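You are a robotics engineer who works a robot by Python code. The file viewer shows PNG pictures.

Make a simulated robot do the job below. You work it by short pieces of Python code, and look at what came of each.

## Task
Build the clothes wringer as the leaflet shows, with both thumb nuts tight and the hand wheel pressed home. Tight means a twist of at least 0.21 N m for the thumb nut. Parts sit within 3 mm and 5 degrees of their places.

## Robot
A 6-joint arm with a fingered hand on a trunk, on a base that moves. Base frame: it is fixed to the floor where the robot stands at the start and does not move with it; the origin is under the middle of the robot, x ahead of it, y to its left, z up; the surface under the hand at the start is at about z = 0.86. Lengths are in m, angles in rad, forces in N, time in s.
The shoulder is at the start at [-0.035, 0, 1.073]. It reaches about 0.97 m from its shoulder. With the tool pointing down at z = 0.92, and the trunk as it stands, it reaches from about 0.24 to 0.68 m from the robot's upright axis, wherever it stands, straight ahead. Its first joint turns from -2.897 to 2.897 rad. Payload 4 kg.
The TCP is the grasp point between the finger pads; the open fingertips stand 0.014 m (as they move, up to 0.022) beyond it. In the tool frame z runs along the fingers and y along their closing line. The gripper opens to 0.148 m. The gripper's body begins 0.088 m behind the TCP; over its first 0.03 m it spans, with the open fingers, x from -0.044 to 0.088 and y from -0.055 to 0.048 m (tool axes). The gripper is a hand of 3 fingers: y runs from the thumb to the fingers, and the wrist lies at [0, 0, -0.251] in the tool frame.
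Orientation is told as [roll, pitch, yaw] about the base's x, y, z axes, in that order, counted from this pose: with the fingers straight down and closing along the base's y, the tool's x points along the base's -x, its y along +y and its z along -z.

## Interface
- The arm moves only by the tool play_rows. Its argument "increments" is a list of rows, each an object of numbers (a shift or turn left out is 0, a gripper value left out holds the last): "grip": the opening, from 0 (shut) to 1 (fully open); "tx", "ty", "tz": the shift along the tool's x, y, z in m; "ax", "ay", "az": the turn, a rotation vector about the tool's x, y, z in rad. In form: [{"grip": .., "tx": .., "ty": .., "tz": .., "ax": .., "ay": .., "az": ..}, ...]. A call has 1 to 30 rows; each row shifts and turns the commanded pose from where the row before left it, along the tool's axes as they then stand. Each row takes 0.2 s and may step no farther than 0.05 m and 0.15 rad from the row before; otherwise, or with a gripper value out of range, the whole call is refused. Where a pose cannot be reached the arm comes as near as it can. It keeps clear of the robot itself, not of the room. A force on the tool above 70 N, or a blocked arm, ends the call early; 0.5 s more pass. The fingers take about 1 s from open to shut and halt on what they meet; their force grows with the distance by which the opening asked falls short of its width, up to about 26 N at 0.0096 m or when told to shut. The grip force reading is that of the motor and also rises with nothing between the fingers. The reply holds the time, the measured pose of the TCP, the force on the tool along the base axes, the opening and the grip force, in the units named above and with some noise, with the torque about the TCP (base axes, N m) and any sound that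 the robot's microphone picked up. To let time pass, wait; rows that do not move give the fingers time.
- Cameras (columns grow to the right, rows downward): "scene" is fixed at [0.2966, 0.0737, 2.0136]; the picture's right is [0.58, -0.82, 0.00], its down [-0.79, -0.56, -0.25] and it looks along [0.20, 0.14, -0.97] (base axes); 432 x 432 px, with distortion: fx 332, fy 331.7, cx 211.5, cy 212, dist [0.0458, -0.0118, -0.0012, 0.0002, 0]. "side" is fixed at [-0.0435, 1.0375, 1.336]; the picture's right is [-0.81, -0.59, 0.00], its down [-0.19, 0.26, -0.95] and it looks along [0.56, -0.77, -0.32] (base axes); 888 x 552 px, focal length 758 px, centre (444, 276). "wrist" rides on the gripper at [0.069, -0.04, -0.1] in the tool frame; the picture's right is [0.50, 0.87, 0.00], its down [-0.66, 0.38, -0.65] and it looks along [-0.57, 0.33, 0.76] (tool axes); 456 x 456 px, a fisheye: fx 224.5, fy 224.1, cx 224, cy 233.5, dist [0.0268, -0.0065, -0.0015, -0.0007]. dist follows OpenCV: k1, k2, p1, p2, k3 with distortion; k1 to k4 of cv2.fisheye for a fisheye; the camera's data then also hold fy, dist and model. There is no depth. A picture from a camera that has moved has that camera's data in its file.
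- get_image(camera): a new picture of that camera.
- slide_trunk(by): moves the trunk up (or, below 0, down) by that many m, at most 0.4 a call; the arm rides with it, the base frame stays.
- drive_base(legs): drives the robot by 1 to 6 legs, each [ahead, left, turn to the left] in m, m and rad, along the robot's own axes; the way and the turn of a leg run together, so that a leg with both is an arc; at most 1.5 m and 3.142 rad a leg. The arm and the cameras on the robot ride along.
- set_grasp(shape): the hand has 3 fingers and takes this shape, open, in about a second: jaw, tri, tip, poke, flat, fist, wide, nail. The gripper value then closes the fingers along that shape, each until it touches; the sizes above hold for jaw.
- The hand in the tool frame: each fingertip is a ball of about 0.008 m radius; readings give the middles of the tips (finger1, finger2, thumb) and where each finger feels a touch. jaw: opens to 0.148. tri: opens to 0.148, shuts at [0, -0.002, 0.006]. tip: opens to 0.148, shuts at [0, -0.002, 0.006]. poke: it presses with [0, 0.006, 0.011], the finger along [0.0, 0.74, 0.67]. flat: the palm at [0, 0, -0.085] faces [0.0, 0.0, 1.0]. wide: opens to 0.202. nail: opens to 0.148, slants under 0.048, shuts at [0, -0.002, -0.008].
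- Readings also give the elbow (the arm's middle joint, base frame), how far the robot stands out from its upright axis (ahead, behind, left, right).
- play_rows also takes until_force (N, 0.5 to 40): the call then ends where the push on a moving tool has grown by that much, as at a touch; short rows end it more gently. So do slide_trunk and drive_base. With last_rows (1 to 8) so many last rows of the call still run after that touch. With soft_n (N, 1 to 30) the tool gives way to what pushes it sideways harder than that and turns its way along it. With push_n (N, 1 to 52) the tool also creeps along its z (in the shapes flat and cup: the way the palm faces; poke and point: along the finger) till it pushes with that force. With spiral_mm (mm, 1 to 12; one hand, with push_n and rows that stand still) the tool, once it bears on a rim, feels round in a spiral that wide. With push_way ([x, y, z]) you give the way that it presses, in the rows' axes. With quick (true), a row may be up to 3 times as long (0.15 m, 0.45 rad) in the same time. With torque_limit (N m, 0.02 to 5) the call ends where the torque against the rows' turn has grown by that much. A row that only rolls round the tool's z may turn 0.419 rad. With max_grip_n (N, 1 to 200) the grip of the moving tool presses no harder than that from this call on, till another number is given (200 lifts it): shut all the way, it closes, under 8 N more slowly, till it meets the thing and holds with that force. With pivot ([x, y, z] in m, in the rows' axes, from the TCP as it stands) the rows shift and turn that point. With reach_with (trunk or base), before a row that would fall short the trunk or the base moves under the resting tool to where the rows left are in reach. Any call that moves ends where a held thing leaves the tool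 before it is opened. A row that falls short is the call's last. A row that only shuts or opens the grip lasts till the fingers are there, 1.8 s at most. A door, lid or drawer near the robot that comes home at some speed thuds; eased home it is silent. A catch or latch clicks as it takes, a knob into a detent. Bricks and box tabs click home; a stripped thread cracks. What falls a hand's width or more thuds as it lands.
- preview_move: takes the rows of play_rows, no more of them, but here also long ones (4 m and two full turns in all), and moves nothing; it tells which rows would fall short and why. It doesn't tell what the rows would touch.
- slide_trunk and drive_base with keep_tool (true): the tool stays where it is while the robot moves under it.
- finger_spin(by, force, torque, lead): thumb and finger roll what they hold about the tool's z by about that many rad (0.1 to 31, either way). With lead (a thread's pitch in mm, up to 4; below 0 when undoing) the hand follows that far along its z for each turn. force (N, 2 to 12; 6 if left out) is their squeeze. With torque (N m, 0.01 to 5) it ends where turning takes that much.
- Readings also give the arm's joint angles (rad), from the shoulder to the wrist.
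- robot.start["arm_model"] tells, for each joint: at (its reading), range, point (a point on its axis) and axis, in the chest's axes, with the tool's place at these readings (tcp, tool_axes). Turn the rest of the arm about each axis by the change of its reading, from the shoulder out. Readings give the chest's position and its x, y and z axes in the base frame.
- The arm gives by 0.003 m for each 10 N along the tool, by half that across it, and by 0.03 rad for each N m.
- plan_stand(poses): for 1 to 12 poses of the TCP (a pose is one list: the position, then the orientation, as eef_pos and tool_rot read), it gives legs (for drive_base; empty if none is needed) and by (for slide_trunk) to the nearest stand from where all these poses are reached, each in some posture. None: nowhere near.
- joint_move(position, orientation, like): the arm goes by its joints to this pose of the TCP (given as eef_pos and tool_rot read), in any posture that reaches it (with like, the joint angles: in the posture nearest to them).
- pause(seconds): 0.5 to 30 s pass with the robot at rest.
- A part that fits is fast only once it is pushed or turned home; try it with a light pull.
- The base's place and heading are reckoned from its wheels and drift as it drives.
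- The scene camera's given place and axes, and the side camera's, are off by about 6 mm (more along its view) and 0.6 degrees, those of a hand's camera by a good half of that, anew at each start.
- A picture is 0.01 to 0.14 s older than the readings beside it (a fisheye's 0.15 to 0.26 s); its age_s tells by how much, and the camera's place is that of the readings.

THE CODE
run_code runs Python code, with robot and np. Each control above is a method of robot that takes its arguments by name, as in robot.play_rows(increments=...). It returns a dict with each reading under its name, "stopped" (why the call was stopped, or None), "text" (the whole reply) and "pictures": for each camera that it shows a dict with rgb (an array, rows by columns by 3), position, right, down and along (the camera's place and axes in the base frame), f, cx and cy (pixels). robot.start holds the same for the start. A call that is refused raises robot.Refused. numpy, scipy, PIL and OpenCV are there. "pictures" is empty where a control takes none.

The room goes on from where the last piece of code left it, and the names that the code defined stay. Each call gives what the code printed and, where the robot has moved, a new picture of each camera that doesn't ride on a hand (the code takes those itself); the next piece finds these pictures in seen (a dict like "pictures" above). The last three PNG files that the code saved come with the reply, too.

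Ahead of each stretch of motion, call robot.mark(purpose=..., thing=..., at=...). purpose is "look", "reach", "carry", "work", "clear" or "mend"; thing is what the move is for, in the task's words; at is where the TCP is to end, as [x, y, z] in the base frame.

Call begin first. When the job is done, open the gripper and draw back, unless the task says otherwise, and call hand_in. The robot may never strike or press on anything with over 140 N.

Request:
begin()

```text
The code runs in /workdir/runs/start0.
time: 0.0
eef_pos: [0.4222, 0.0176, 1.2053]
tool_rot: [0.0, 0.0, 0.001]
contact_force: [-0.3, 0.3, 0.8]
moment: [0.02, 0.02, -0.01]
opening: 0.1479
grasp_force: 0.1
shape: jaw
fingertips: [[0.0704, 0.0413, 0.0058], [-0.0708, 0.0407, 0.0058], [0.0002, -0.0819, 0.0053]]
joint angles: [-0.047, 0.026, 0.0, 1.415, -0.009, 1.529, -1.524]
elbow: [0.0751, 0.0021, 1.432]
trunk travel left (down, up): [-0.225, 0.092]
robot x, y, heading: [-0.0015, 0.0015, -0.0]
stands out: [0.505, 0.302, 0.339, 0.26]
chest position: [-0.0639, 0.0, 1.0767]
chest axes: [[0.9857, 0.0, -0.1686], [0.0, 1.0, 0.0], [0.1686, 0.0, 0.9857]]
at 0 s; pictures: scene, side
```

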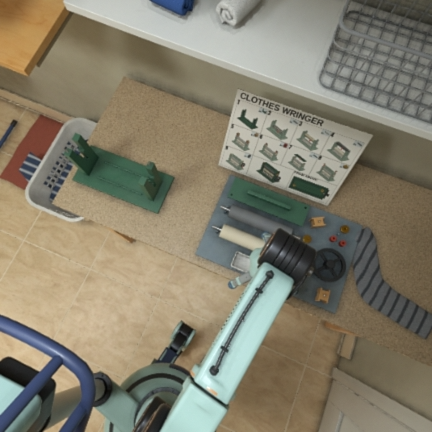

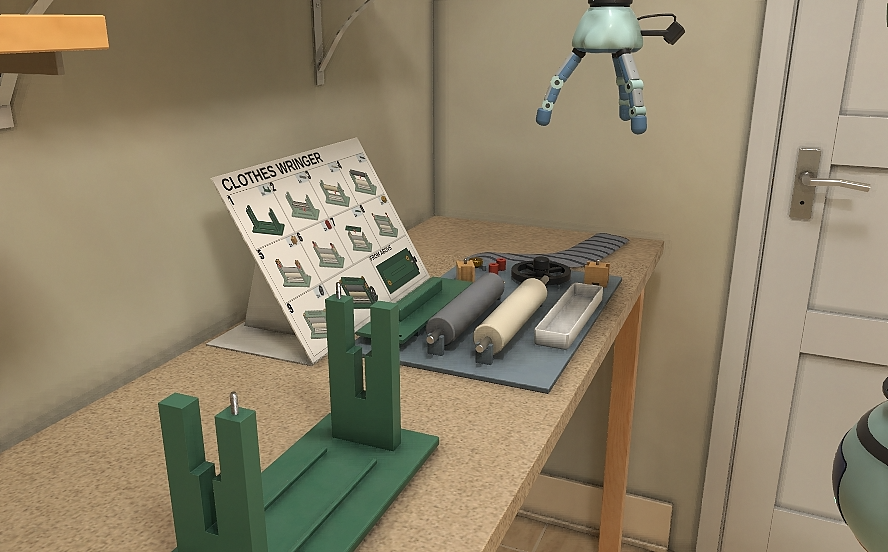

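```python
import numpy as np, cv2, json
from PIL import Image
s=robot.start
print(s.keys())
print(s['arm_model'])
print(s['pictures'].keys())
w=robot.get_image(camera='wrist')
print(w.keys()); print(w['text'])
p=w['pictures']['wrist']
print({k:v for k,v in p.items() if k!='rgb'})
for c in s['pictures']:
    print(c,{k:v for k,v in s['pictures'][c].items() if k!='rgb'})
def up(rgb,box,k,name):
    x0,y0,x1,y1=box
    im=Image.fromarray(rgb[y0:y1,x0:x1]).resize(((x1-x0)*k,(y1-y0)*k),Image.LANCZOS)
    im.save(name)
up(p['rgb'],(0,0,456,456),2,'w.png')
up(s['pictures']['side']['rgb'],(200,125,440,370),5,'a.png')
up(s['pictures']['scene']['rgb'],(190,80,390,320),5,'b.png')
```

```text
dict_keys(['stopped', 'text', 'time', 'eef_pos', 'tool_rot', 'contact_force', 'moment', 'opening', 'grasp_force', 'shape', 'fingertips', 'joint angles', 'elbow', 'trunk travel left (down, up)', 'robot x, y, heading', 'stands out', 'chest position', 'chest axes', 'pictures', 'arm_model'])
{'at': [-0.04712, 0.02688, 0.0, 1.41599, -0.00803, 1.52891, -1.52402], 'range': [[-2.86234, 2.86234], [-1.46608, 2.05949], [0.0, 0.0], [0.03491, 2.56563], [-2.86234, 2.86234], [-2.00713, 2.00713], [-3.00197, 3.00197]], 'point': [[0.03, 0.0, -0.1675], [0.03, 0.0, 0.0], [0.033, 0.0001, 0.1123], [0.078, 0.0023, 0.3732], [0.1828, 0.0072, 0.425], [0.4156, 0.0182, 0.455], [0.4274, 0.0182, 0.386]], 'axis': [[0.0, 0.0, -1.0], [-0.0472, 0.9989, 0.0], [0.0, 0.0, 0.0], [-0.0472, 0.9989, 0.0], [0.9907, 0.0468, 0.1274], [-0.0461, 0.9989, -0.0079], [0.169, 0.0, -0.9856]], 'slides': [False, False, False, False, False, False, False], 'tcp': [0.458, 0.0182, 0.2079], 'tool_axes': [[-0.9856, 0.0, -0.169], [0.0, 1.0, 0.0], [0.169, 0.0, -0.9856]]}
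dict_keys(['scene', 'wrist', 'side'])
dict_keys(['stopped', 'text', 'taken', 'pictures'])
taken
{'position': array([ 0.3534, -0.0218,  1.3055]), 'right': array([-4.997e-01,  8.662e-01, -1.000e-04]), 'down': array([0.6549, 0.3778, 0.6545]), 'along': array([ 0.5669,  0.3269, -0.756 ]), 'f': 224.5, 'cx': 224.0, 'cy': 233.5, 'fy': 224.1, 'dist': array([ 0.0268, -0.0065, -0.0015, -0.0007]), 'model': 'fisheye', 'age_s': 0.221}
scene {'position': array([0.2966, 0.0737, 2.0136]), 'right': array([ 0.5787, -0.8155,  0.    ]), 'down': array([-0.7897, -0.5604, -0.2497]), 'along': array([ 0.2036,  0.1445, -0.9683]), 'f': 332.0, 'cx': 211.5, 'cy': 212.0, 'fy': 331.7, 'dist': array([ 0.0458, -0.0118, -0.0012,  0.0002,  0.    ]), 'model': 'radial', 'age_s': 0.121}
wrist {'position': array([ 0.3534, -0.0218,  1.3055]), 'right': array([-4.997e-01,  8.662e-01, -1.000e-04]), 'down': array([0.6549, 0.3778, 0.6545]), 'along': array([ 0.5669,  0.3269, -0.756 ]), 'f': 224.5, 'cx': 224.0, 'cy': 233.5, 'fy': 224.1, 'dist': array([ 0.0268, -0.0065, -0.0015, -0.0007]), 'model': 'fisheye', 'age_s': 0.221}
side {'position': array([-0.0435,  1.0375,  1.336 ]), 'right': array([-0.8079, -0.5893,  0.    ]), 'down': array([-0.1878,  0.2575, -0.9479]), 'along': array([ 0.5586, -0.7658, -0.3187]), 'f': 758.3, 'cx': 444.0, 'cy': 276.0, 'age_s': 0.117}
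at 0 s; pictures: w.png, a.png, b.png
```

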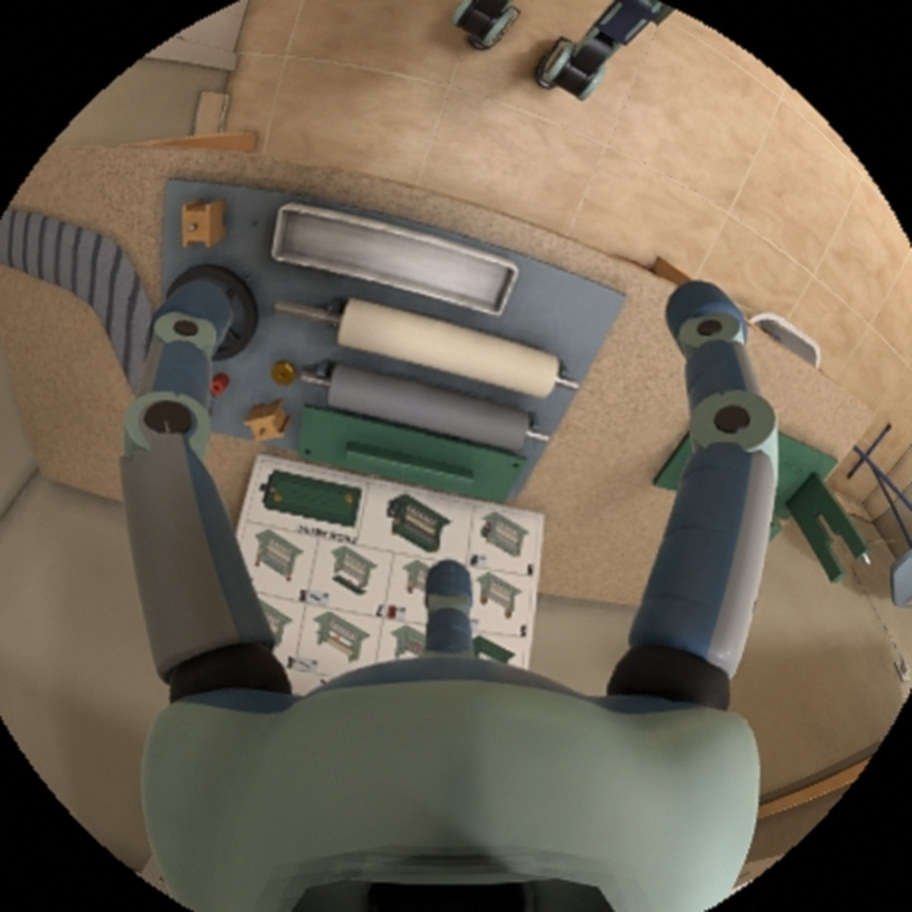

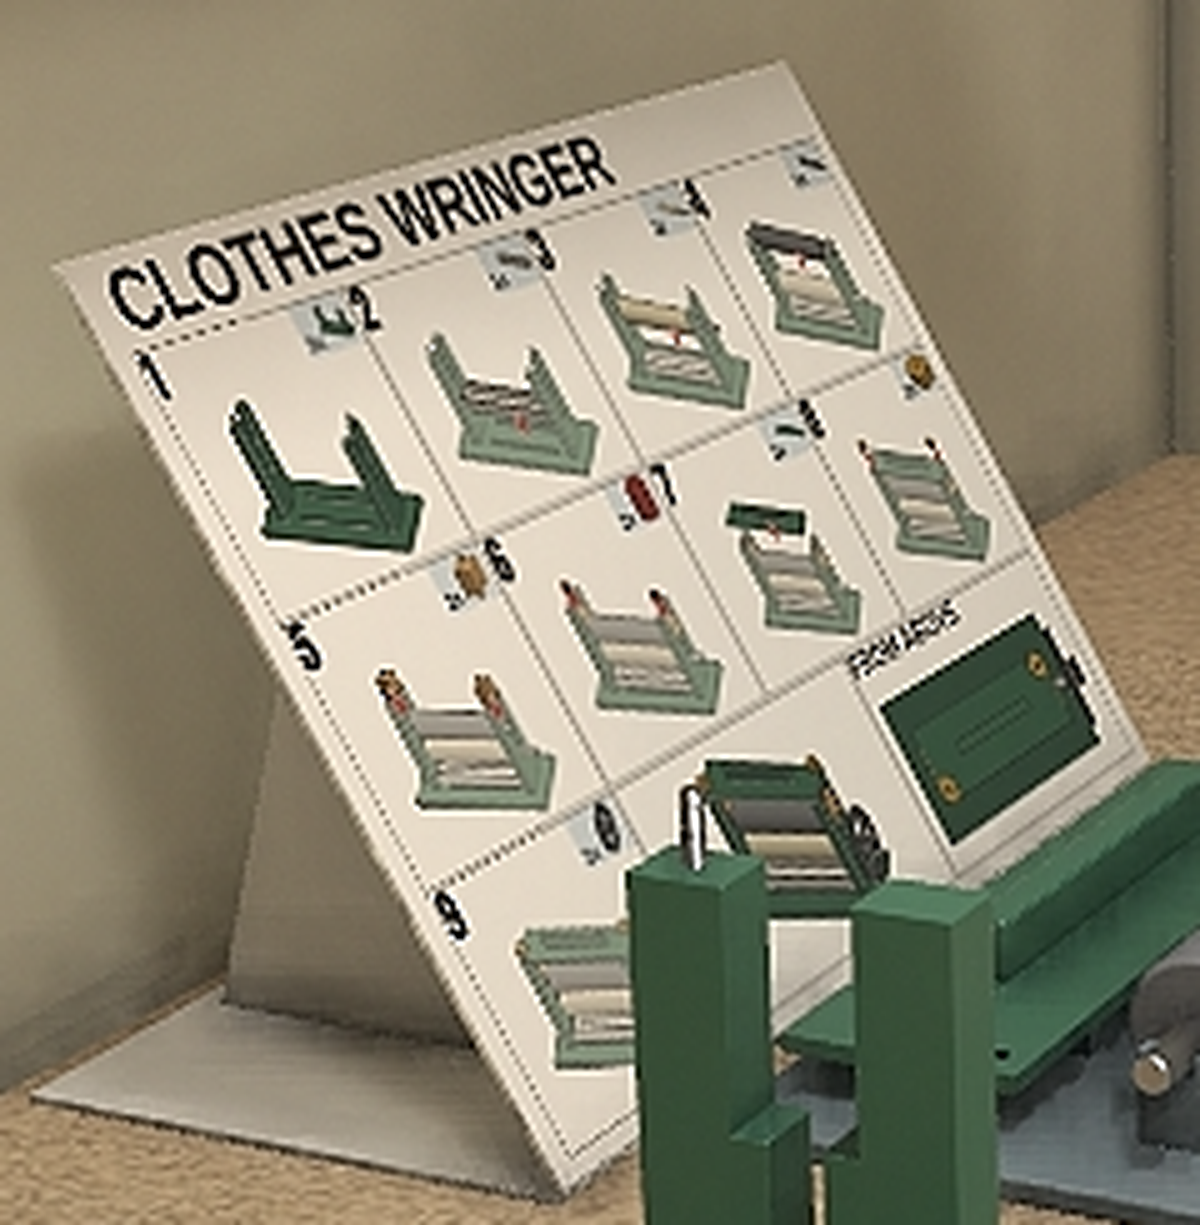

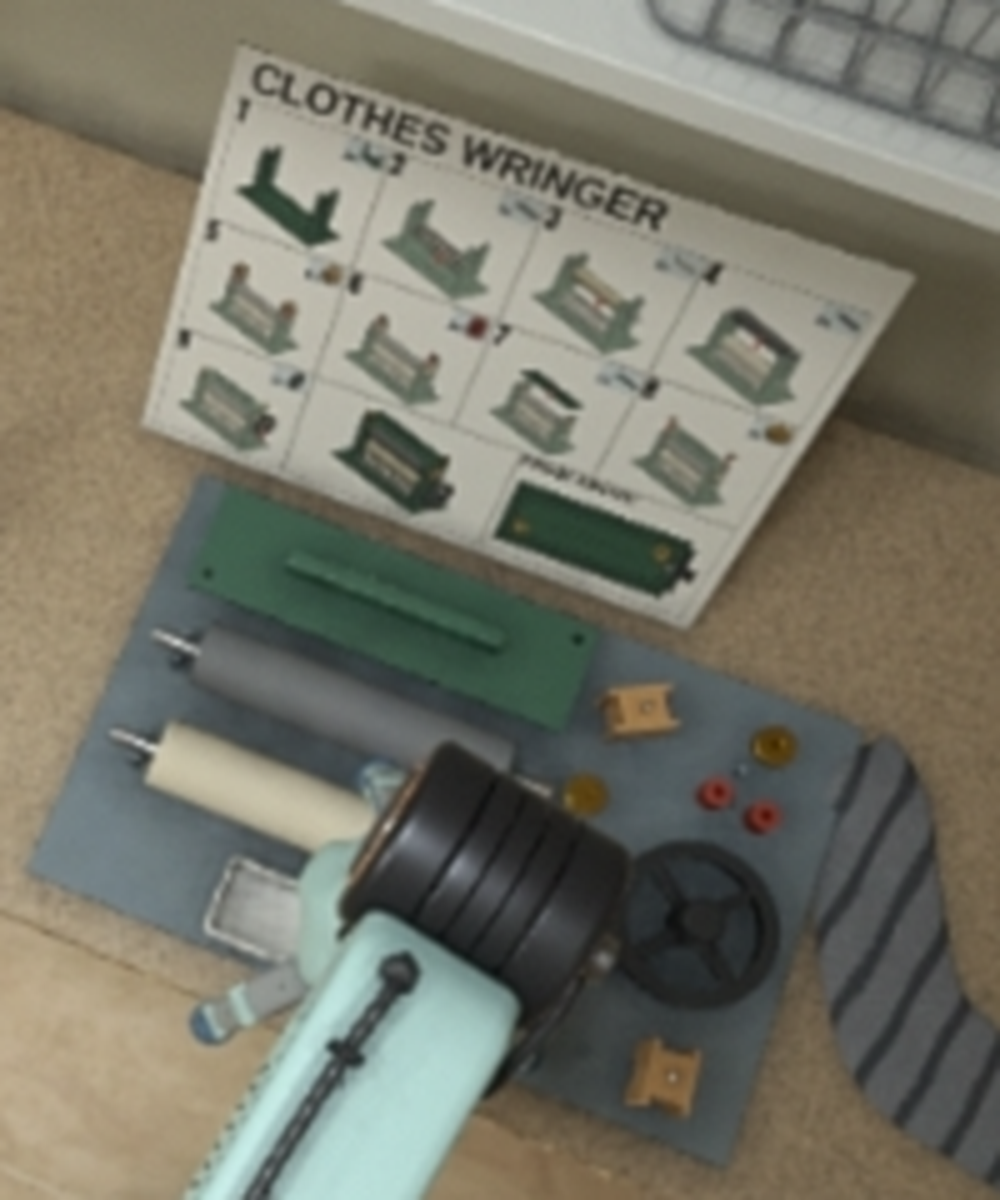

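```python
from scipy.spatial.transform import Rotation as Rot
from scipy.optimize import least_squares
def grab(cam,n=6):
    acc=None
    for i in range(n):
        p=robot.get_image(camera=cam)['pictures'][cam]
        a=p['rgb'].astype(np.float32)
        acc=a if acc is None else acc+a
    p=dict(p); p['rgb']=(acc/n).round().clip(0,255).astype(np.uint8); p['rgbf']=acc/n
    return p
def proj(p,X):
    X=np.atleast_2d(np.array(X,float))-np.array(p['position'])
    x=X@np.array(p['right']);y=X@np.array(p['down']);z=X@np.array(p['along'])
    f=p['f'];fy=p.get('fy',f);m=p.get('model')
    if m=='fisheye':
        r=np.hypot(x,y);th=np.arctan2(r,z);k=p['dist']
        td=th*(1+k[0]*th**2+k[1]*th**4+k[2]*th**6+k[3]*th**8)
        sc=td/np.maximum(r,1e-12);u=x*sc;v=y*sc
    else:
        u=x/z;v=y/z
        if m=='radial':
            k1,k2,p1,p2,k3=p['dist'];r2=u*u+v*v;g=1+k1*r2+k2*r2**2+k3*r2**3
            u,v=u*g+2*p1*u*v+p2*(r2+2*u*u),v*g+p1*(r2+2*v*v)+2*p2*u*v
    return np.stack([u*f+p['cx'],v*fy+p['cy']],-1)
def ray(p,uv):
    f=p['f'];fy=p.get('fy',f);m=p.get('model')
    u=(uv[0]-p['cx'])/f;v=(uv[1]-p['cy'])/fy
    if m=='fisheye':
        td=np.hypot(u,v);th=td;k=p['dist']
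        for i in range(20): th=td/(1+k[0]*th**2+k[1]*th**4+k[2]*th**6+k[3]*th**8)
        d=np.array([u/max(td,1e-12)*np.sin(th),v/max(td,1e-12)*np.sin(th),np.cos(th)])
    else:
        if m=='radial':
            K=np.eye(3); q=cv2.undistortPoints(np.array([[[u,v]]],float),K,np.array(p['dist'],float))[0,0];u,v=q
        d=np.array([u,v,1.]);d/=np.linalg.norm(d)
    return d[0]*np.array(p['right'])+d[1]*np.array(p['down'])+d[2]*np.array(p['along'])
def onz(p,uv,z):
    d=ray(p,uv);o=np.array(p['position']);return o+d*(z-o[2])/d[2]
def tri(obs):
    A=np.zeros((3,3));b=np.zeros(3)
    for p,uv in obs:
        d=ray(p,uv);M=np.eye(3)-np.outer(d,d);A+=M;b+=M@np.array(p['position'])
    X=np.linalg.solve(A,b)
    return X,[np.round(proj(p,X)[0]-np.array(uv),1) for p,uv in obs]
np.set_printoptions(precision=4,suppress=True)
S0=grab('scene',12);D0=grab('side',12);W0=grab('wrist',12)
def rect(p,quad,size,name):
    w,h=size
    H=cv2.getPerspectiveTransform(np.float32([[0,0],[w,0],[w,h],[0,h]]),np.float32(quad))
    im=cv2.warpPerspective(p['rgb'],H,(w,h),flags=cv2.INTER_CUBIC|cv2.WARP_INVERSE_MAP)
    Image.fromarray(im).save(name)
rect(D0,[(210.5,177.5),(356.5,137),(437,288),(312,363)],(1400,1100),'a.png')
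rect(S0,[(238,89),(373,134.5),(328,205),(218,164.5)],(1400,1100),'b.png')
up(D0['rgb'],(340,220,640,400),5,'c.png')
```

```text
at 0 s; pictures: a.png, b.png, c.png
```

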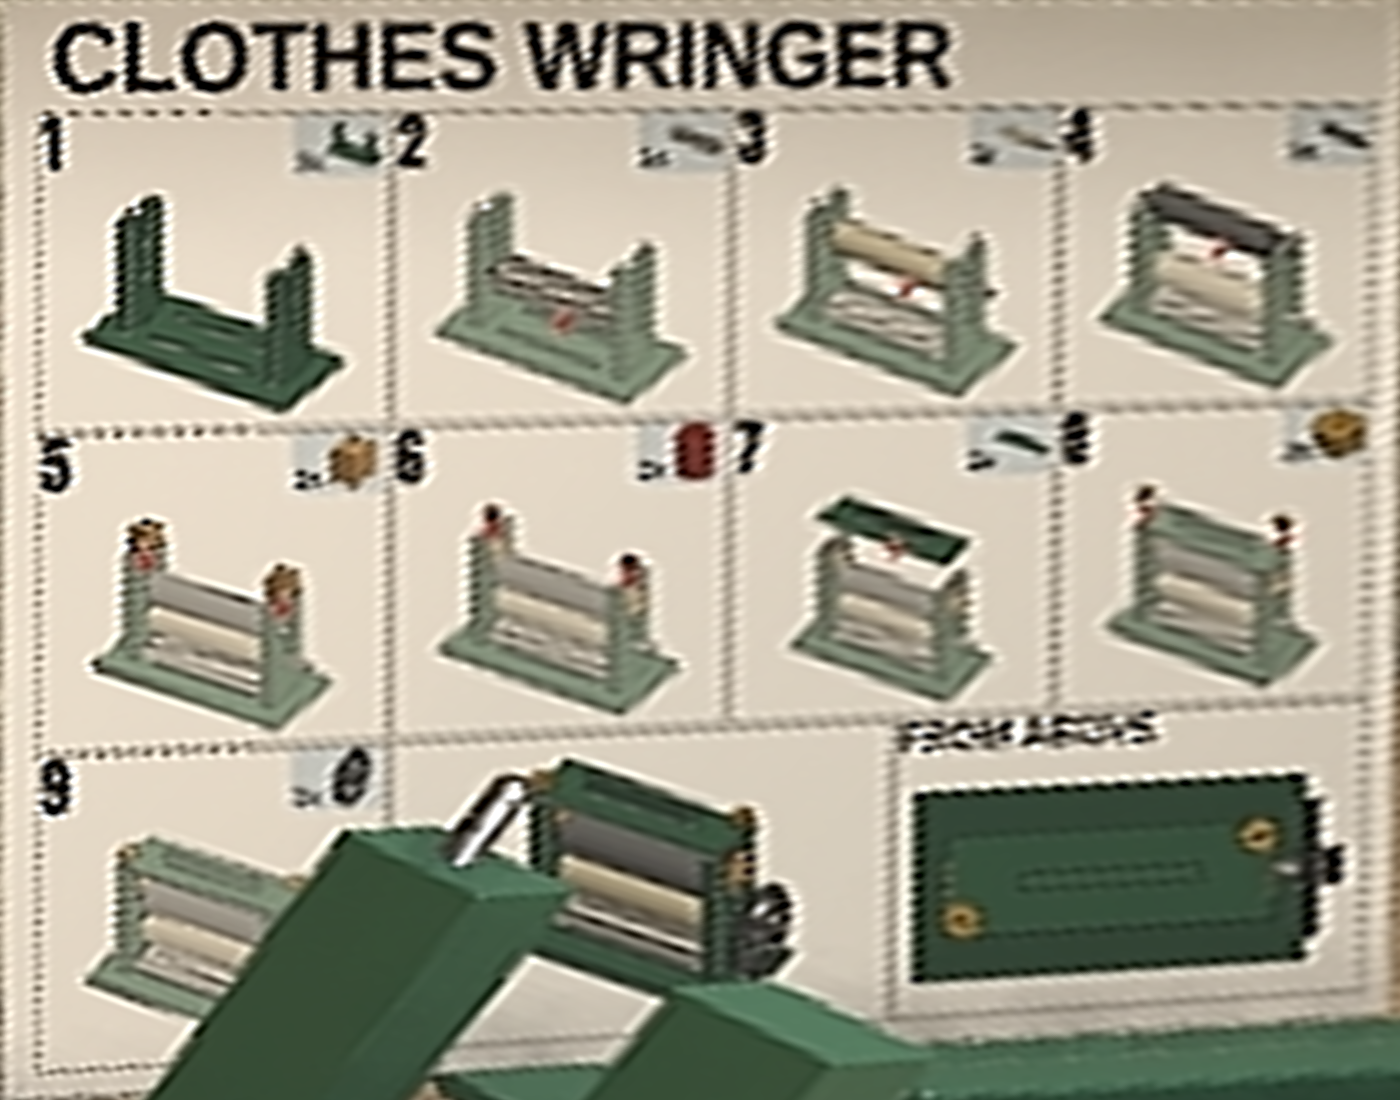

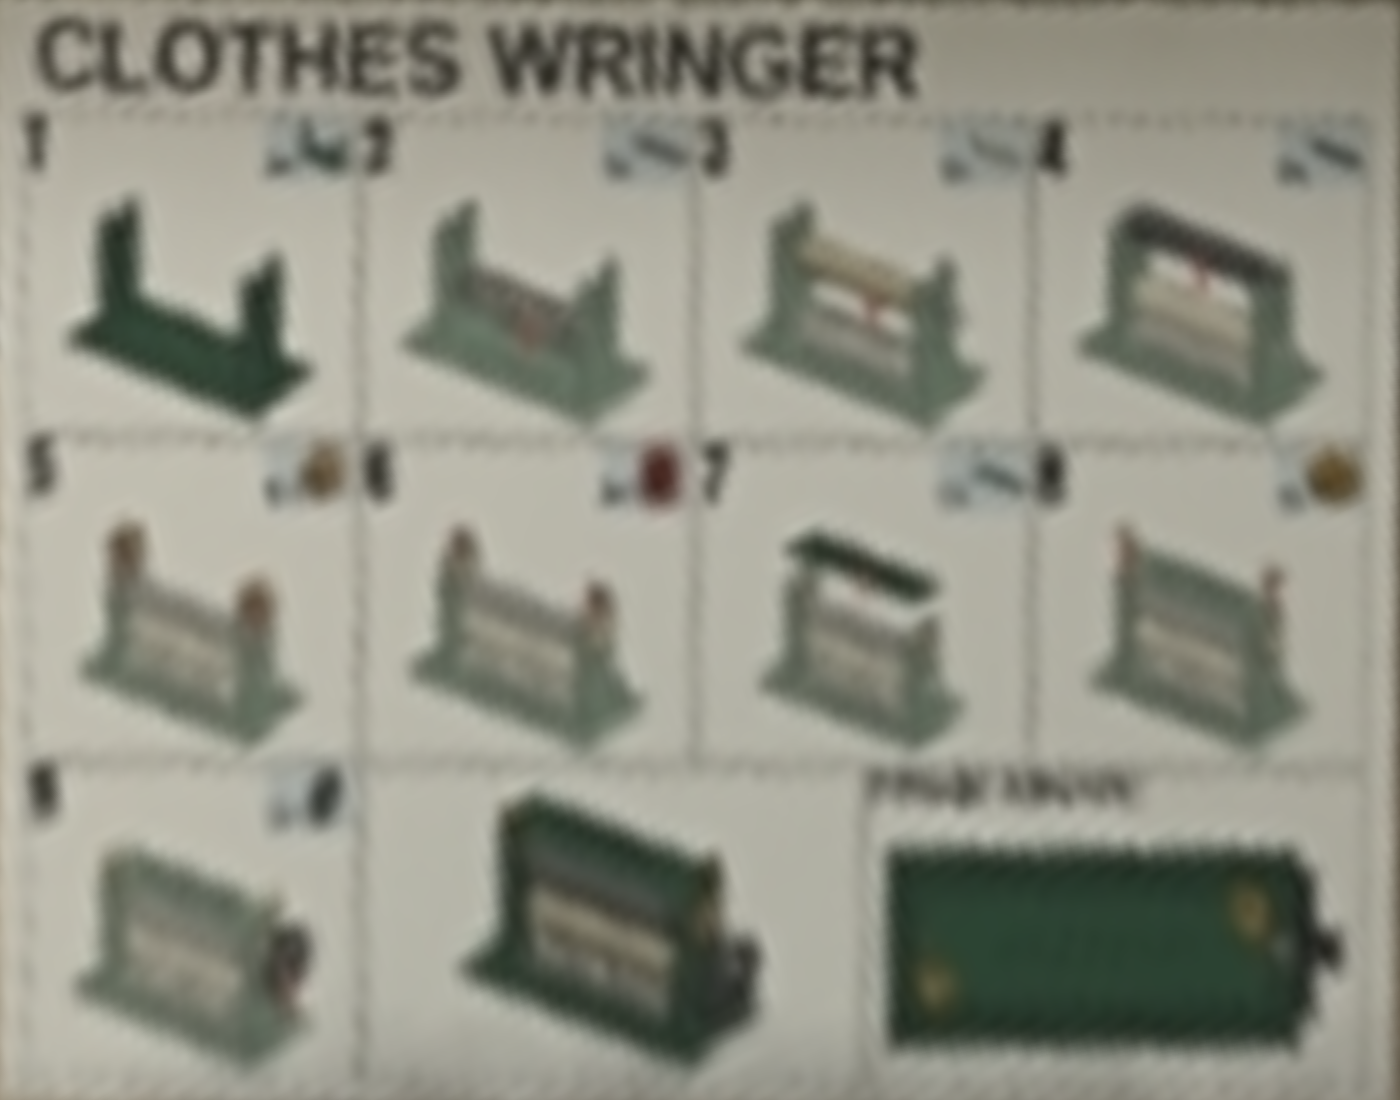

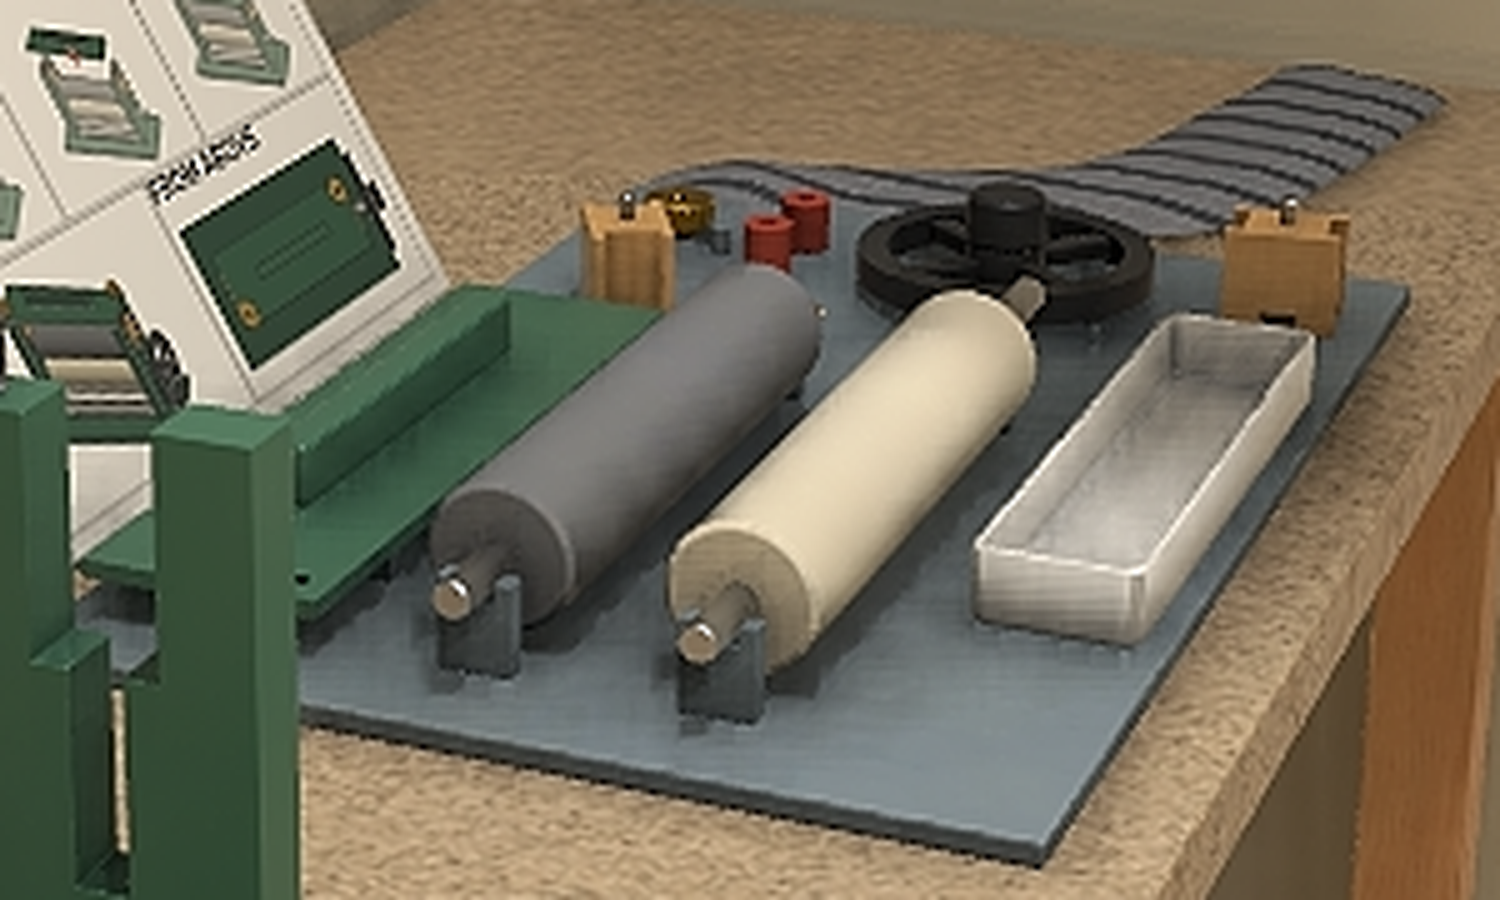

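```python
from PIL import ImageDraw
def upg(p,box,k,name,step=10,pts=None,gain=1.0,gamma=1.0,lines=None):
    rgb=p['rgb'] if isinstance(p,dict) else p
    x0,y0,x1,y1=box
    a=rgb[y0:y1,x0:x1].astype(np.float32)
    a=(255*np.clip(a*gain/255,0,1)**gamma).astype(np.uint8)
    im=Image.fromarray(a).resize(((x1-x0)*k,(y1-y0)*k),Image.BICUBIC)
    d=ImageDraw.Draw(im)
    T=lambda u,v:((u-x0+.5)*k,(v-y0+.5)*k)
    for x in range((x0//step+1)*step,x1,step):
        X=T(x,0)[0]; d.line([(X,0),(X,8)],fill=(255,255,0)); d.text((X+2,8),str(x),fill=(255,255,0))
    for y in range((y0//step+1)*step,y1,step):
        Y=T(0,y)[1]; d.line([(0,Y),(8,Y)],fill=(255,255,0)); d.text((10,Y-5),str(y),fill=(255,255,0))
    if pts is not None:
        for u,v in pts:
            X,Y=T(u,v); d.line([(X-4,Y),(X+4,Y)],fill=(255,0,255)); d.line([(X,Y-4),(X,Y+4)],fill=(255,0,255))
    if lines is not None:
        for L in lines:
            d.line([T(u,v) for u,v in L],fill=(255,0,255))
    im.save(name)
upg(D0,(140,270,450,552),4,'a.png',gamma=.8)
upg(S0,(60,120,185,225),10,'b.png',gamma=.7)
upg(W0,(60,80,330,270),5,'c.png')
```

```text
at 0 s; pictures: a.png, b.png, c.png
```

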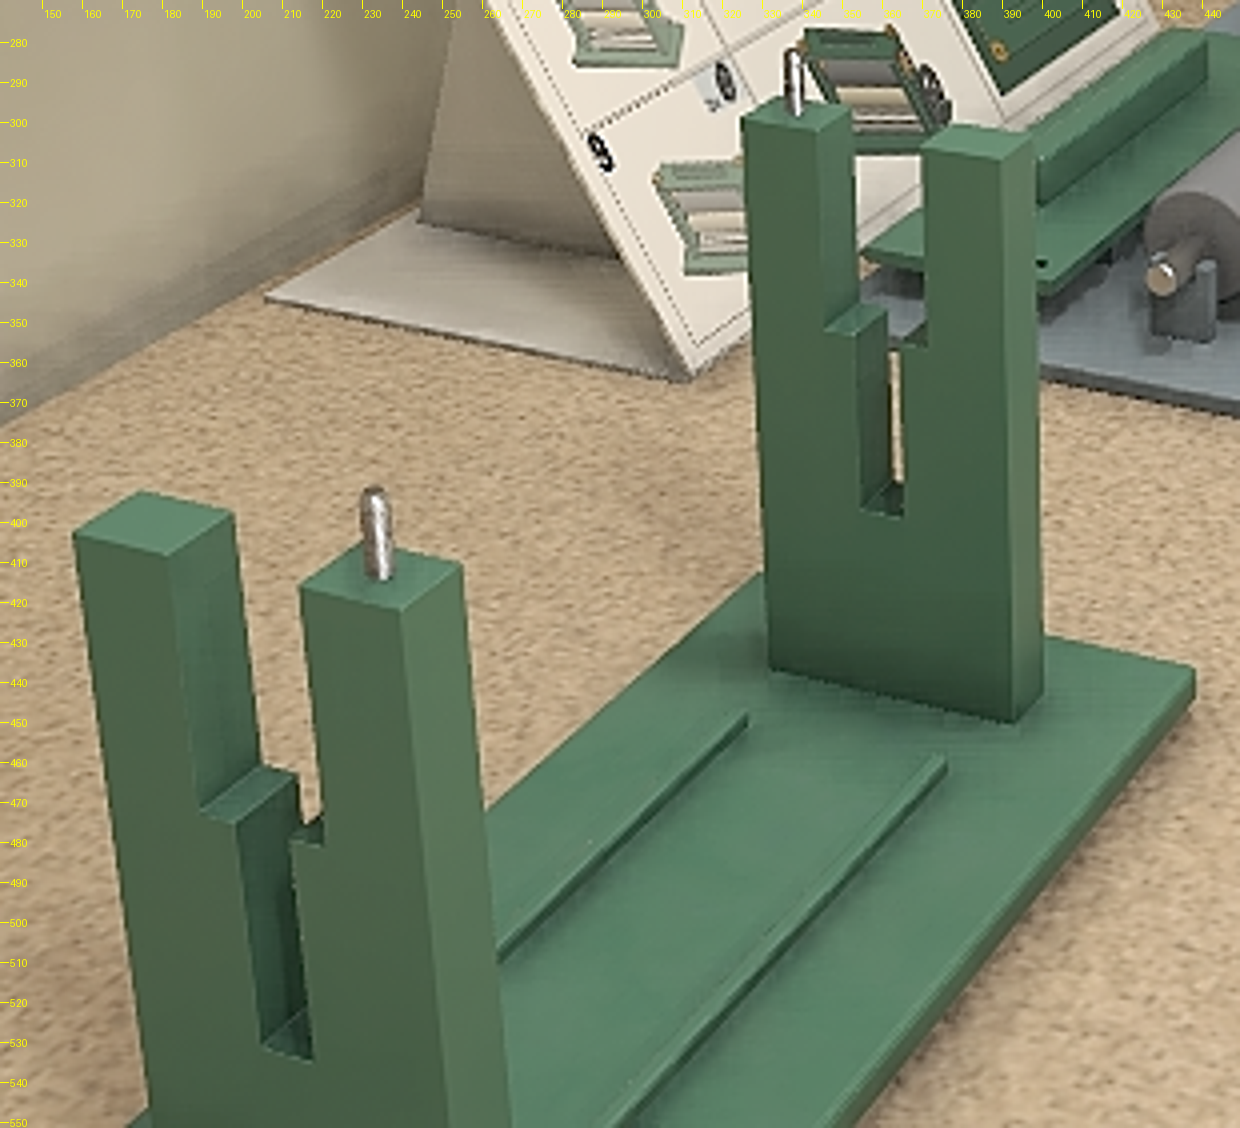

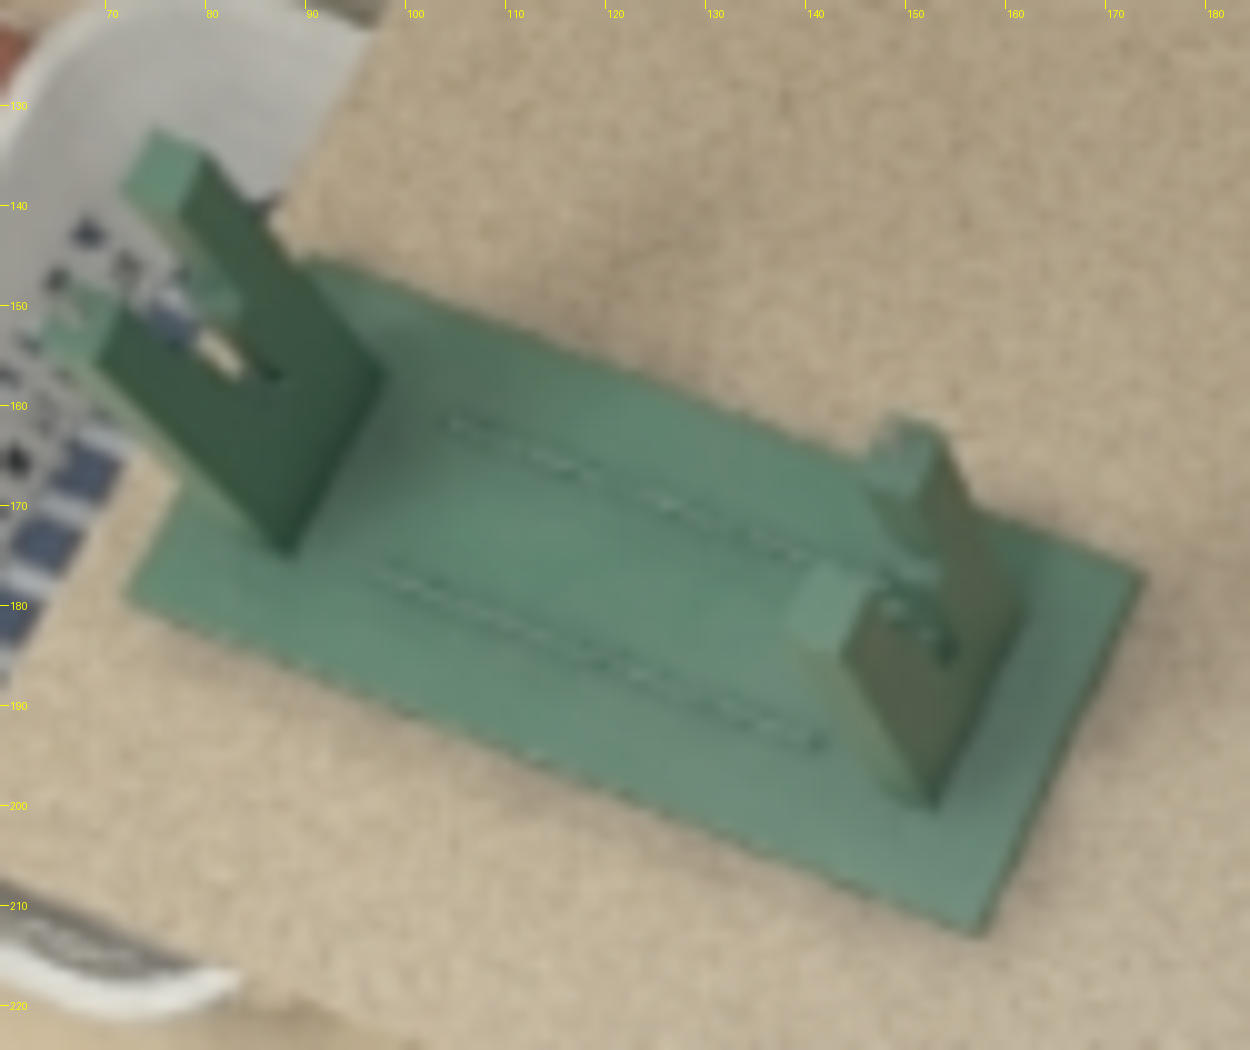

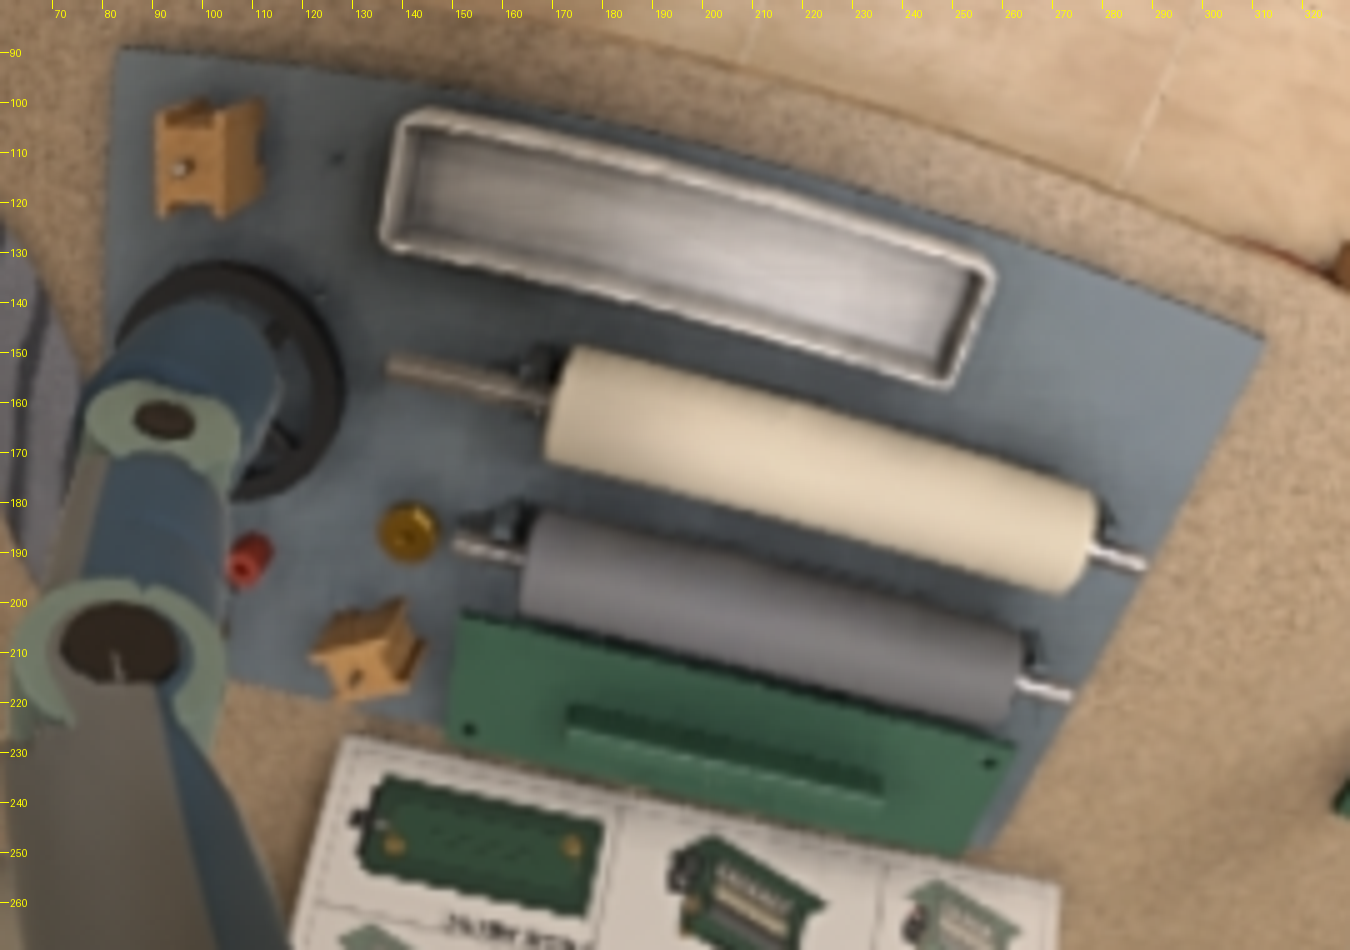

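```python
def px(X,Y,x0,y0,k): return (X/k+x0-.5,Y/k+y0-.5)
da=lambda X,Y:px(X,Y,140,270,4)
sb=lambda X,Y:px(X,Y,60,120,10)
wc=lambda X,Y:px(X,Y,60,80,5)
dc=lambda X,Y:px(X,Y,340,220,5)
sc=lambda X,Y:px(X,Y,190,80,5)
F={
'Lb_out_back':[(D0,da(73,533)),(S0,sb(153,127))],
'Lb_in_back':[(D0,da(142,491)),(S0,sb(207,152))],
'Lb_in_front':[(D0,da(234,512)),(S0,sb(180,213))],
'Lb_out_front':[(D0,da(166,556)),(S0,sb(121,187))],
'Lf_in_back':[(D0,da(365,543)),(S0,sb(124,308))],
'Lf_in_front':[(D0,da(462,564)),(S0,sb(96,362))],
'Rf_out_front':[(D0,da(1032,136)),(S0,sb(840,657))],
'Rf_in_front':[(D0,da(1001,158)),(S0,sb(787,632))],
'Rb_out_back':[(D0,da(778,97)),(S0,sb(940,428))],
'R_bot_out_front':[(D0,da(1043,692)),(S0,sb(932,808))],
'base_R_front':[(D0,da(1195,668)),(S0,sb(978,936))],
'mat_LF':[(D0,dc(1043,848)),(S0,sc(27,868)),(W0,wc(1266,340))],
'mat_RF':[(D0,dc(1410,285)),(S0,sc(724,1167)),(W0,wc(118,46))],
'cream_L':[(D0,dc(697,643)),(S0,sc(110,735)),(W0,wc(1146,565))],
'cream_R':[(D0,dc(1030,290)),(W0,wc(387,366))],
'grey_L':[(D0,dc(451,598)),(S0,sc(152,634)),(W0,wc(1072,696))],
'blk1_pin':[(D0,dc(1290,202)),(S0,sc(673,1078)),(W0,wc(178,168))],
'blk2_pin':[(D0,dc(627,195)),(S0,sc(647,707)),(W0,wc(353,683))],
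'red1':[(D0,dc(768,222)),(S0,sc(719,792)),(W0,wc(243,570))],
'red2':[(D0,dc(805,198)),(S0,sc(766,815))],
'holeL':[(D0,dc(302,579)),(S0,sc(208,573)),(W0,wc(989,763))],
'holeR':[(S0,sc(578,639)),(W0,wc(469,729))],
'nut1':[(S0,sc(586,794)),(W0,wc(407,537))],
'nut2':[(S0,sc(775,745)),(D0,dc(683,200))],
'wheel':[(S0,sc(703,920)),(D0,dc(1006,198))],
'tray_LF':[(D0,dc(1143,572)),(S0,sc(205,925)),(W0,wc(995,270))],
'tray_LB':[(D0,dc(976,545)),(S0,sc(236,857)),(W0,wc(950,388))],
'tray_RF':[(D0,dc(1315,333)),(W0,wc(403,113))],
'tray_RB':[(D0,dc(1170,315)),(W0,wc(380,243))],
'leaf_TL':[(D0,(210.5,177.5)),(S0,(237.5,88.5))],
'leaf_TR':[(D0,(356.5,137)),(S0,(372.5,134))],
'leaf_BL':[(D0,(312,363)),(S0,(218,164.5)),(W0,wc(1060,885))],
}
for k,o in F.items():
    X,e=tri(o);print(k,X,[list(a) for a in e])
```

```text
Lb_out_back [0.465  0.7289 1.0419] [[np.float64(3.5), np.float64(1.4)], [np.float64(-0.2), np.float64(-0.9)]]
Lb_in_back [0.4687 0.7096 1.0421] [[np.float64(3.9), np.float64(1.6)], [np.float64(-0.2), np.float64(-1.1)]]
Lb_in_front [0.4476 0.703  1.0411] [[np.float64(3.6), np.float64(1.4)], [np.float64(-0.2), np.float64(-1.0)]]
Lb_out_front [0.4431 0.7232 1.0414] [[np.float64(3.0), np.float64(1.2)], [np.float64(-0.2), np.float64(-0.8)]]
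Lf_in_back [0.4132 0.6962 1.0415] [[np.float64(4.7), np.float64(1.8)], [np.float64(-0.2), np.float64(-1.3)]]
Lf_in_front [0.3933 0.6901 1.0411] [[np.float64(3.0), np.float64(1.1)], [np.float64(-0.1), np.float64(-0.8)]]
Rf_out_front [0.4515 0.4402 1.0431] [[np.float64(2.5), np.float64(0.8)], [np.float64(0.0), np.float64(-0.9)]]
Rf_in_front [0.4481 0.4582 1.0432] [[np.float64(2.2), np.float64(0.7)], [np.float64(0.0), np.float64(-0.8)]]
Rb_out_back [0.5282 0.4607 1.0442] [[np.float64(1.7), np.float64(0.6)], [np.float64(-0.0), np.float64(-0.7)]]
R_bot_out_front [0.4518 0.4418 0.8715] [[np.float64(1.5), np.float64(0.4)], [np.float64(0.0), np.float64(-0.5)]]
base_R_front [0.4254 0.401  0.8688] [[np.float64(2.6), np.float64(0.7)], [np.float64(0.1), np.float64(-0.9)]]
mat_LF [0.3849 0.2088 0.8652] [[np.float64(1.2), np.float64(-0.2)], [np.float64(-0.5), np.float64(-0.3)], [np.float64(-0.8), np.float64(0.1)]]
mat_RF [ 0.4914 -0.2737  0.8707] [[np.float64(0.4), np.float64(1.1)], [np.float64(-1.8), np.float64(-1.4)], [np.float64(-3.5), np.float64(-0.4)]]
cream_L [0.4909 0.2141 0.8987] [[np.float64(3.1), np.float64(0.4)], [np.float64(-0.6), np.float64(-1.0)], [np.float64(-1.1), np.float64(0.3)]]
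cream_R [ 0.5601 -0.0969  0.9049] [[np.float64(0.6), np.float64(0.3)], [np.float64(-0.1), np.float64(0.6)]]
grey_L [0.5655 0.231  0.8984] [[np.float64(2.8), np.float64(1.0)], [np.float64(-0.6), np.float64(-0.6)], [np.float64(-1.0), np.float64(0.9)]]
blk1_pin [ 0.5124 -0.2066  0.9176] [[np.float64(0.7), np.float64(0.8)], [np.float64(-1.6), np.float64(-1.5)], [np.float64(-3.3), np.float64(-0.6)]]
blk2_pin [ 0.7115 -0.0694  0.9172] [[np.float64(2.0), np.float64(1.4)], [np.float64(-1.7), np.float64(-1.1)], [np.float64(-2.7), np.float64(0.9)]]
red1 [ 0.6974 -0.1422  0.8909] [[np.float64(1.1), np.float64(1.2)], [np.float64(-2.0), np.float64(-1.1)], [np.float64(-3.3), np.float64(0.5)]]
red2 [ 0.7051 -0.1821  0.8909] [[np.float64(1.3), np.float64(0.3)], [np.float64(0.1), np.float64(-0.8)]]
holeL [0.6262 0.2264 0.8878] [[np.float64(2.1), np.float64(0.8)], [np.float64(-1.0), np.float64(-0.3)], [np.float64(-1.4), np.float64(1.0)]]
holeR [ 0.7356 -0.0105  0.8851] [[np.float64(-1.7), np.float64(-0.4)], [np.float64(-2.3), np.float64(-0.1)]]
nut1 [ 0.6465 -0.0727  0.8814] [[np.float64(-1.6), np.float64(-0.7)], [np.float64(-2.5), np.float64(-0.4)]]
nut2 [ 0.752  -0.1643  0.8861] [[np.float64(0.1), np.float64(-0.5)], [np.float64(0.9), np.float64(0.2)]]
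wheel [ 0.6142 -0.1794  0.9083] [[np.float64(0.1), np.float64(-0.8)], [np.float64(1.4), np.float64(0.3)]]
tray_LF [0.4201 0.0867 0.8955] [[np.float64(0.8), np.float64(-0.3)], [np.float64(-0.8), np.float64(-0.3)], [np.float64(-1.4), np.float64(-0.0)]]
tray_LB [0.4698 0.0972 0.8955] [[np.float64(1.5), np.float64(-0.3)], [np.float64(-1.2), np.float64(-0.6)], [np.float64(-2.1), np.float64(0.0)]]
tray_RF [ 0.4658 -0.1281  0.8999] [[np.float64(0.2), np.float64(0.0)], [np.float64(-0.1), np.float64(0.2)]]
tray_RB [ 0.5162 -0.1181  0.8989] [[np.float64(0.3), np.float64(0.1)], [np.float64(-0.1), np.float64(0.3)]]
leaf_TL [0.8496 0.3698 1.1232] [[np.float64(2.7), np.float64(1.5)], [np.float64(-0.2), np.float64(-1.5)]]
leaf_TR [ 0.9455 -0.0385  1.1261] [[np.float64(0.9), np.float64(0.4)], [np.float64(0.0), np.float64(-0.6)]]
leaf_BL [0.7009 0.3355 0.8613] [[np.float64(3.2), np.float64(1.8)], [np.float64(-1.0), np.float64(-0.4)], [np.float64(-1.3), np.float64(1.4)]]
at 0 s; pictures: none, as the robot has not moved
```

```python
R0=np.diag([-1.,1,-1])
def RofRot(r): return Rot.from_euler('xyz',r).as_matrix()@R0
def rotOfR(R): return Rot.from_matrix(R@R0).as_euler('xyz')
TH=np.radians(12.7)
ef=np.array([np.cos(TH),np.sin(TH),0]);el=np.array([-np.sin(TH),np.cos(TH),0]);ez=np.array([0,0,1.])
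for k,o in F.items():
    X,e=tri(o);print(k,np.round([X@ef,X@el,X[2]],4))
y=TH+np.pi/2
P=[[0.752,-0.164,0.885,0,0,y],[0.752,-0.164,0.96,0,0,y],[0.512,-0.207,0.9,0,0,y],[0.68,0.108,0.9,0,0,y],[0.68,0.108,1.0,0,0,y],[0.43,0.71,1.11,0,0,y],[0.46,0.585,0.89,0,0,y],[0.46,0.585,1.13,0,0,y],[0.71,-0.07,1.0,0,0,y]]
r=robot.plan_stand(poses=P);print(r['text'])
for q in P:
    r=robot.plan_stand(poses=[q]);print(q,r['text'])
```

```text
Lb_out_back [0.6139 0.6088 1.0419]
Lb_in_back [0.6132 0.5892 1.0421]
Lb_in_front [0.5912 0.5874 1.0411]
Lb_out_front [0.5912 0.6081 1.0414]
Lf_in_back [0.5562 0.5883 1.0415]
Lf_in_front [0.5354 0.5867 1.0411]
Rf_out_front [0.5373 0.3302 1.0431]
Rf_in_front [0.5378 0.3484 1.0432]
Rb_out_back [0.6165 0.3333 1.0442]
R_bot_out_front [0.5378 0.3317 0.8715]
base_R_front [0.5031 0.2976 0.8688]
mat_LF [0.4214 0.1191 0.8652]
mat_RF [ 0.4192 -0.375   0.8707]
cream_L [0.5259 0.101  0.8987]
cream_R [ 0.5251 -0.2177  0.9049]
grey_L [0.6024 0.101  0.8984]
blk1_pin [ 0.4544 -0.3142  0.9176]
blk2_pin [ 0.6788 -0.2241  0.9172]
red1 [ 0.649  -0.292   0.8909]
red2 [ 0.6478 -0.3327  0.8909]
holeL [0.6606 0.0832 0.8878]
holeR [ 0.7153 -0.1719  0.8851]
nut1 [ 0.6147 -0.2131  0.8814]
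nut2 [ 0.6975 -0.3256  0.8861]
wheel [ 0.5598 -0.31    0.9083]
tray_LF [ 0.4289 -0.0078  0.8955]
tray_LB [ 0.4797 -0.0084  0.8955]
tray_RF [ 0.4262 -0.2274  0.8999]
tray_RB [ 0.4776 -0.2287  0.8989]
leaf_TL [0.9102 0.174  1.1232]
leaf_TR [ 0.9139 -0.2454  1.1261]
leaf_BL [0.7575 0.1732 0.8613]
legs: [[0.3, 0.15, 0.0], [0.0, 0.0, 0.262]]
by: 0.0
[0.752, -0.164, 0.885, 0, 0, np.float64(1.7924531417981764)] legs: [[0.225, -0.075, 0.0]]
by: 0.0
[0.752, -0.164, 0.96, 0, 0, np.float64(1.7924531417981764)] legs: [[0.225, -0.15, 0.0]]
by: 0.0
[0.512, -0.207, 0.9, 0, 0, np.float64(1.7924531417981764)] legs: [[0.075, 0.0, 0.0]]
by: 0.0
[0.68, 0.108, 0.9, 0, 0, np.float64(1.7924531417981764)] legs: [[0.15, 0.075, 0.0]]
by: 0.0
[0.68, 0.108, 1.0, 0, 0, np.float64(1.7924531417981764)] legs: [[0.225, -0.075, 0.0]]
by: 0.0
[0.43, 0.71, 1.11, 0, 0, np.float64(1.7924531417981764)] legs: [[0.15, 0.375, 0.0]]
by: 0.0
[0.46, 0.585, 0.89, 0, 0, np.float64(1.7924531417981764)] legs: [[0.15, 0.15, 0.0]]
by: 0.0
[0.46, 0.585, 1.13, 0, 0, np.float64(1.7924531417981764)] legs: [[0.225, 0.225, 0.0]]
by: 0.0
[0.71, -0.07, 1.0, 0, 0, np.float64(1.7924531417981764)] legs: [[0.225, 0.0, 0.0]]
by: 0.0
at 0 s; pictures: scene, side
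```

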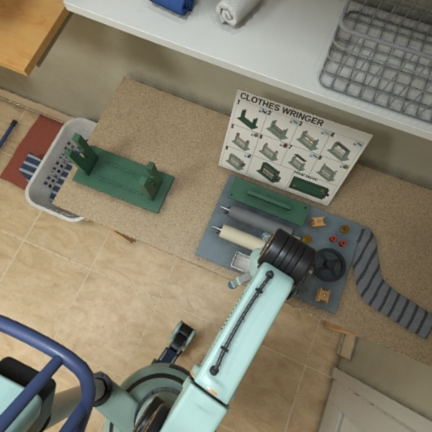

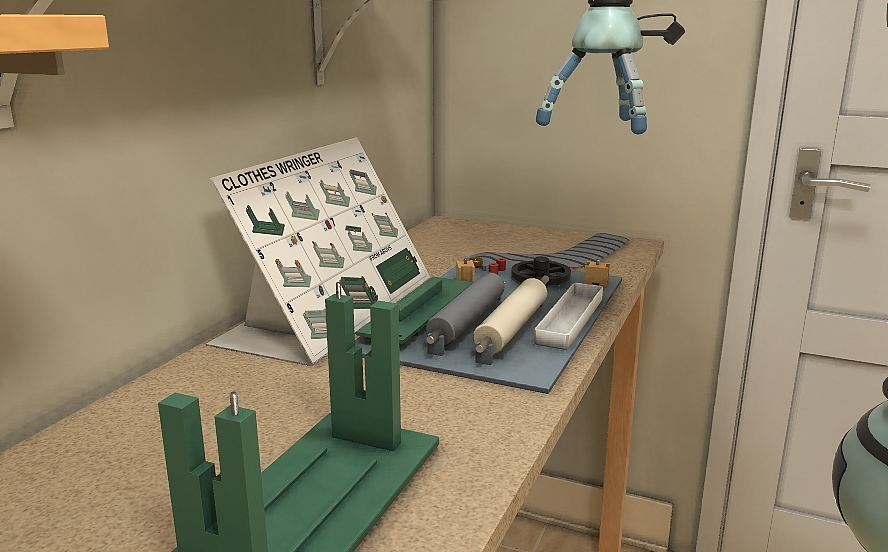

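```python
upg(D0,(510,0,710,150),6,'a.png')
upg(S0,(0,200,432,432),3,'b.png',step=20,gamma=.8)
upg(W0,(180,0,400,160),5,'c.png',gamma=.8)
```

```text
at 0 s; pictures: a.png, b.png, c.png
```

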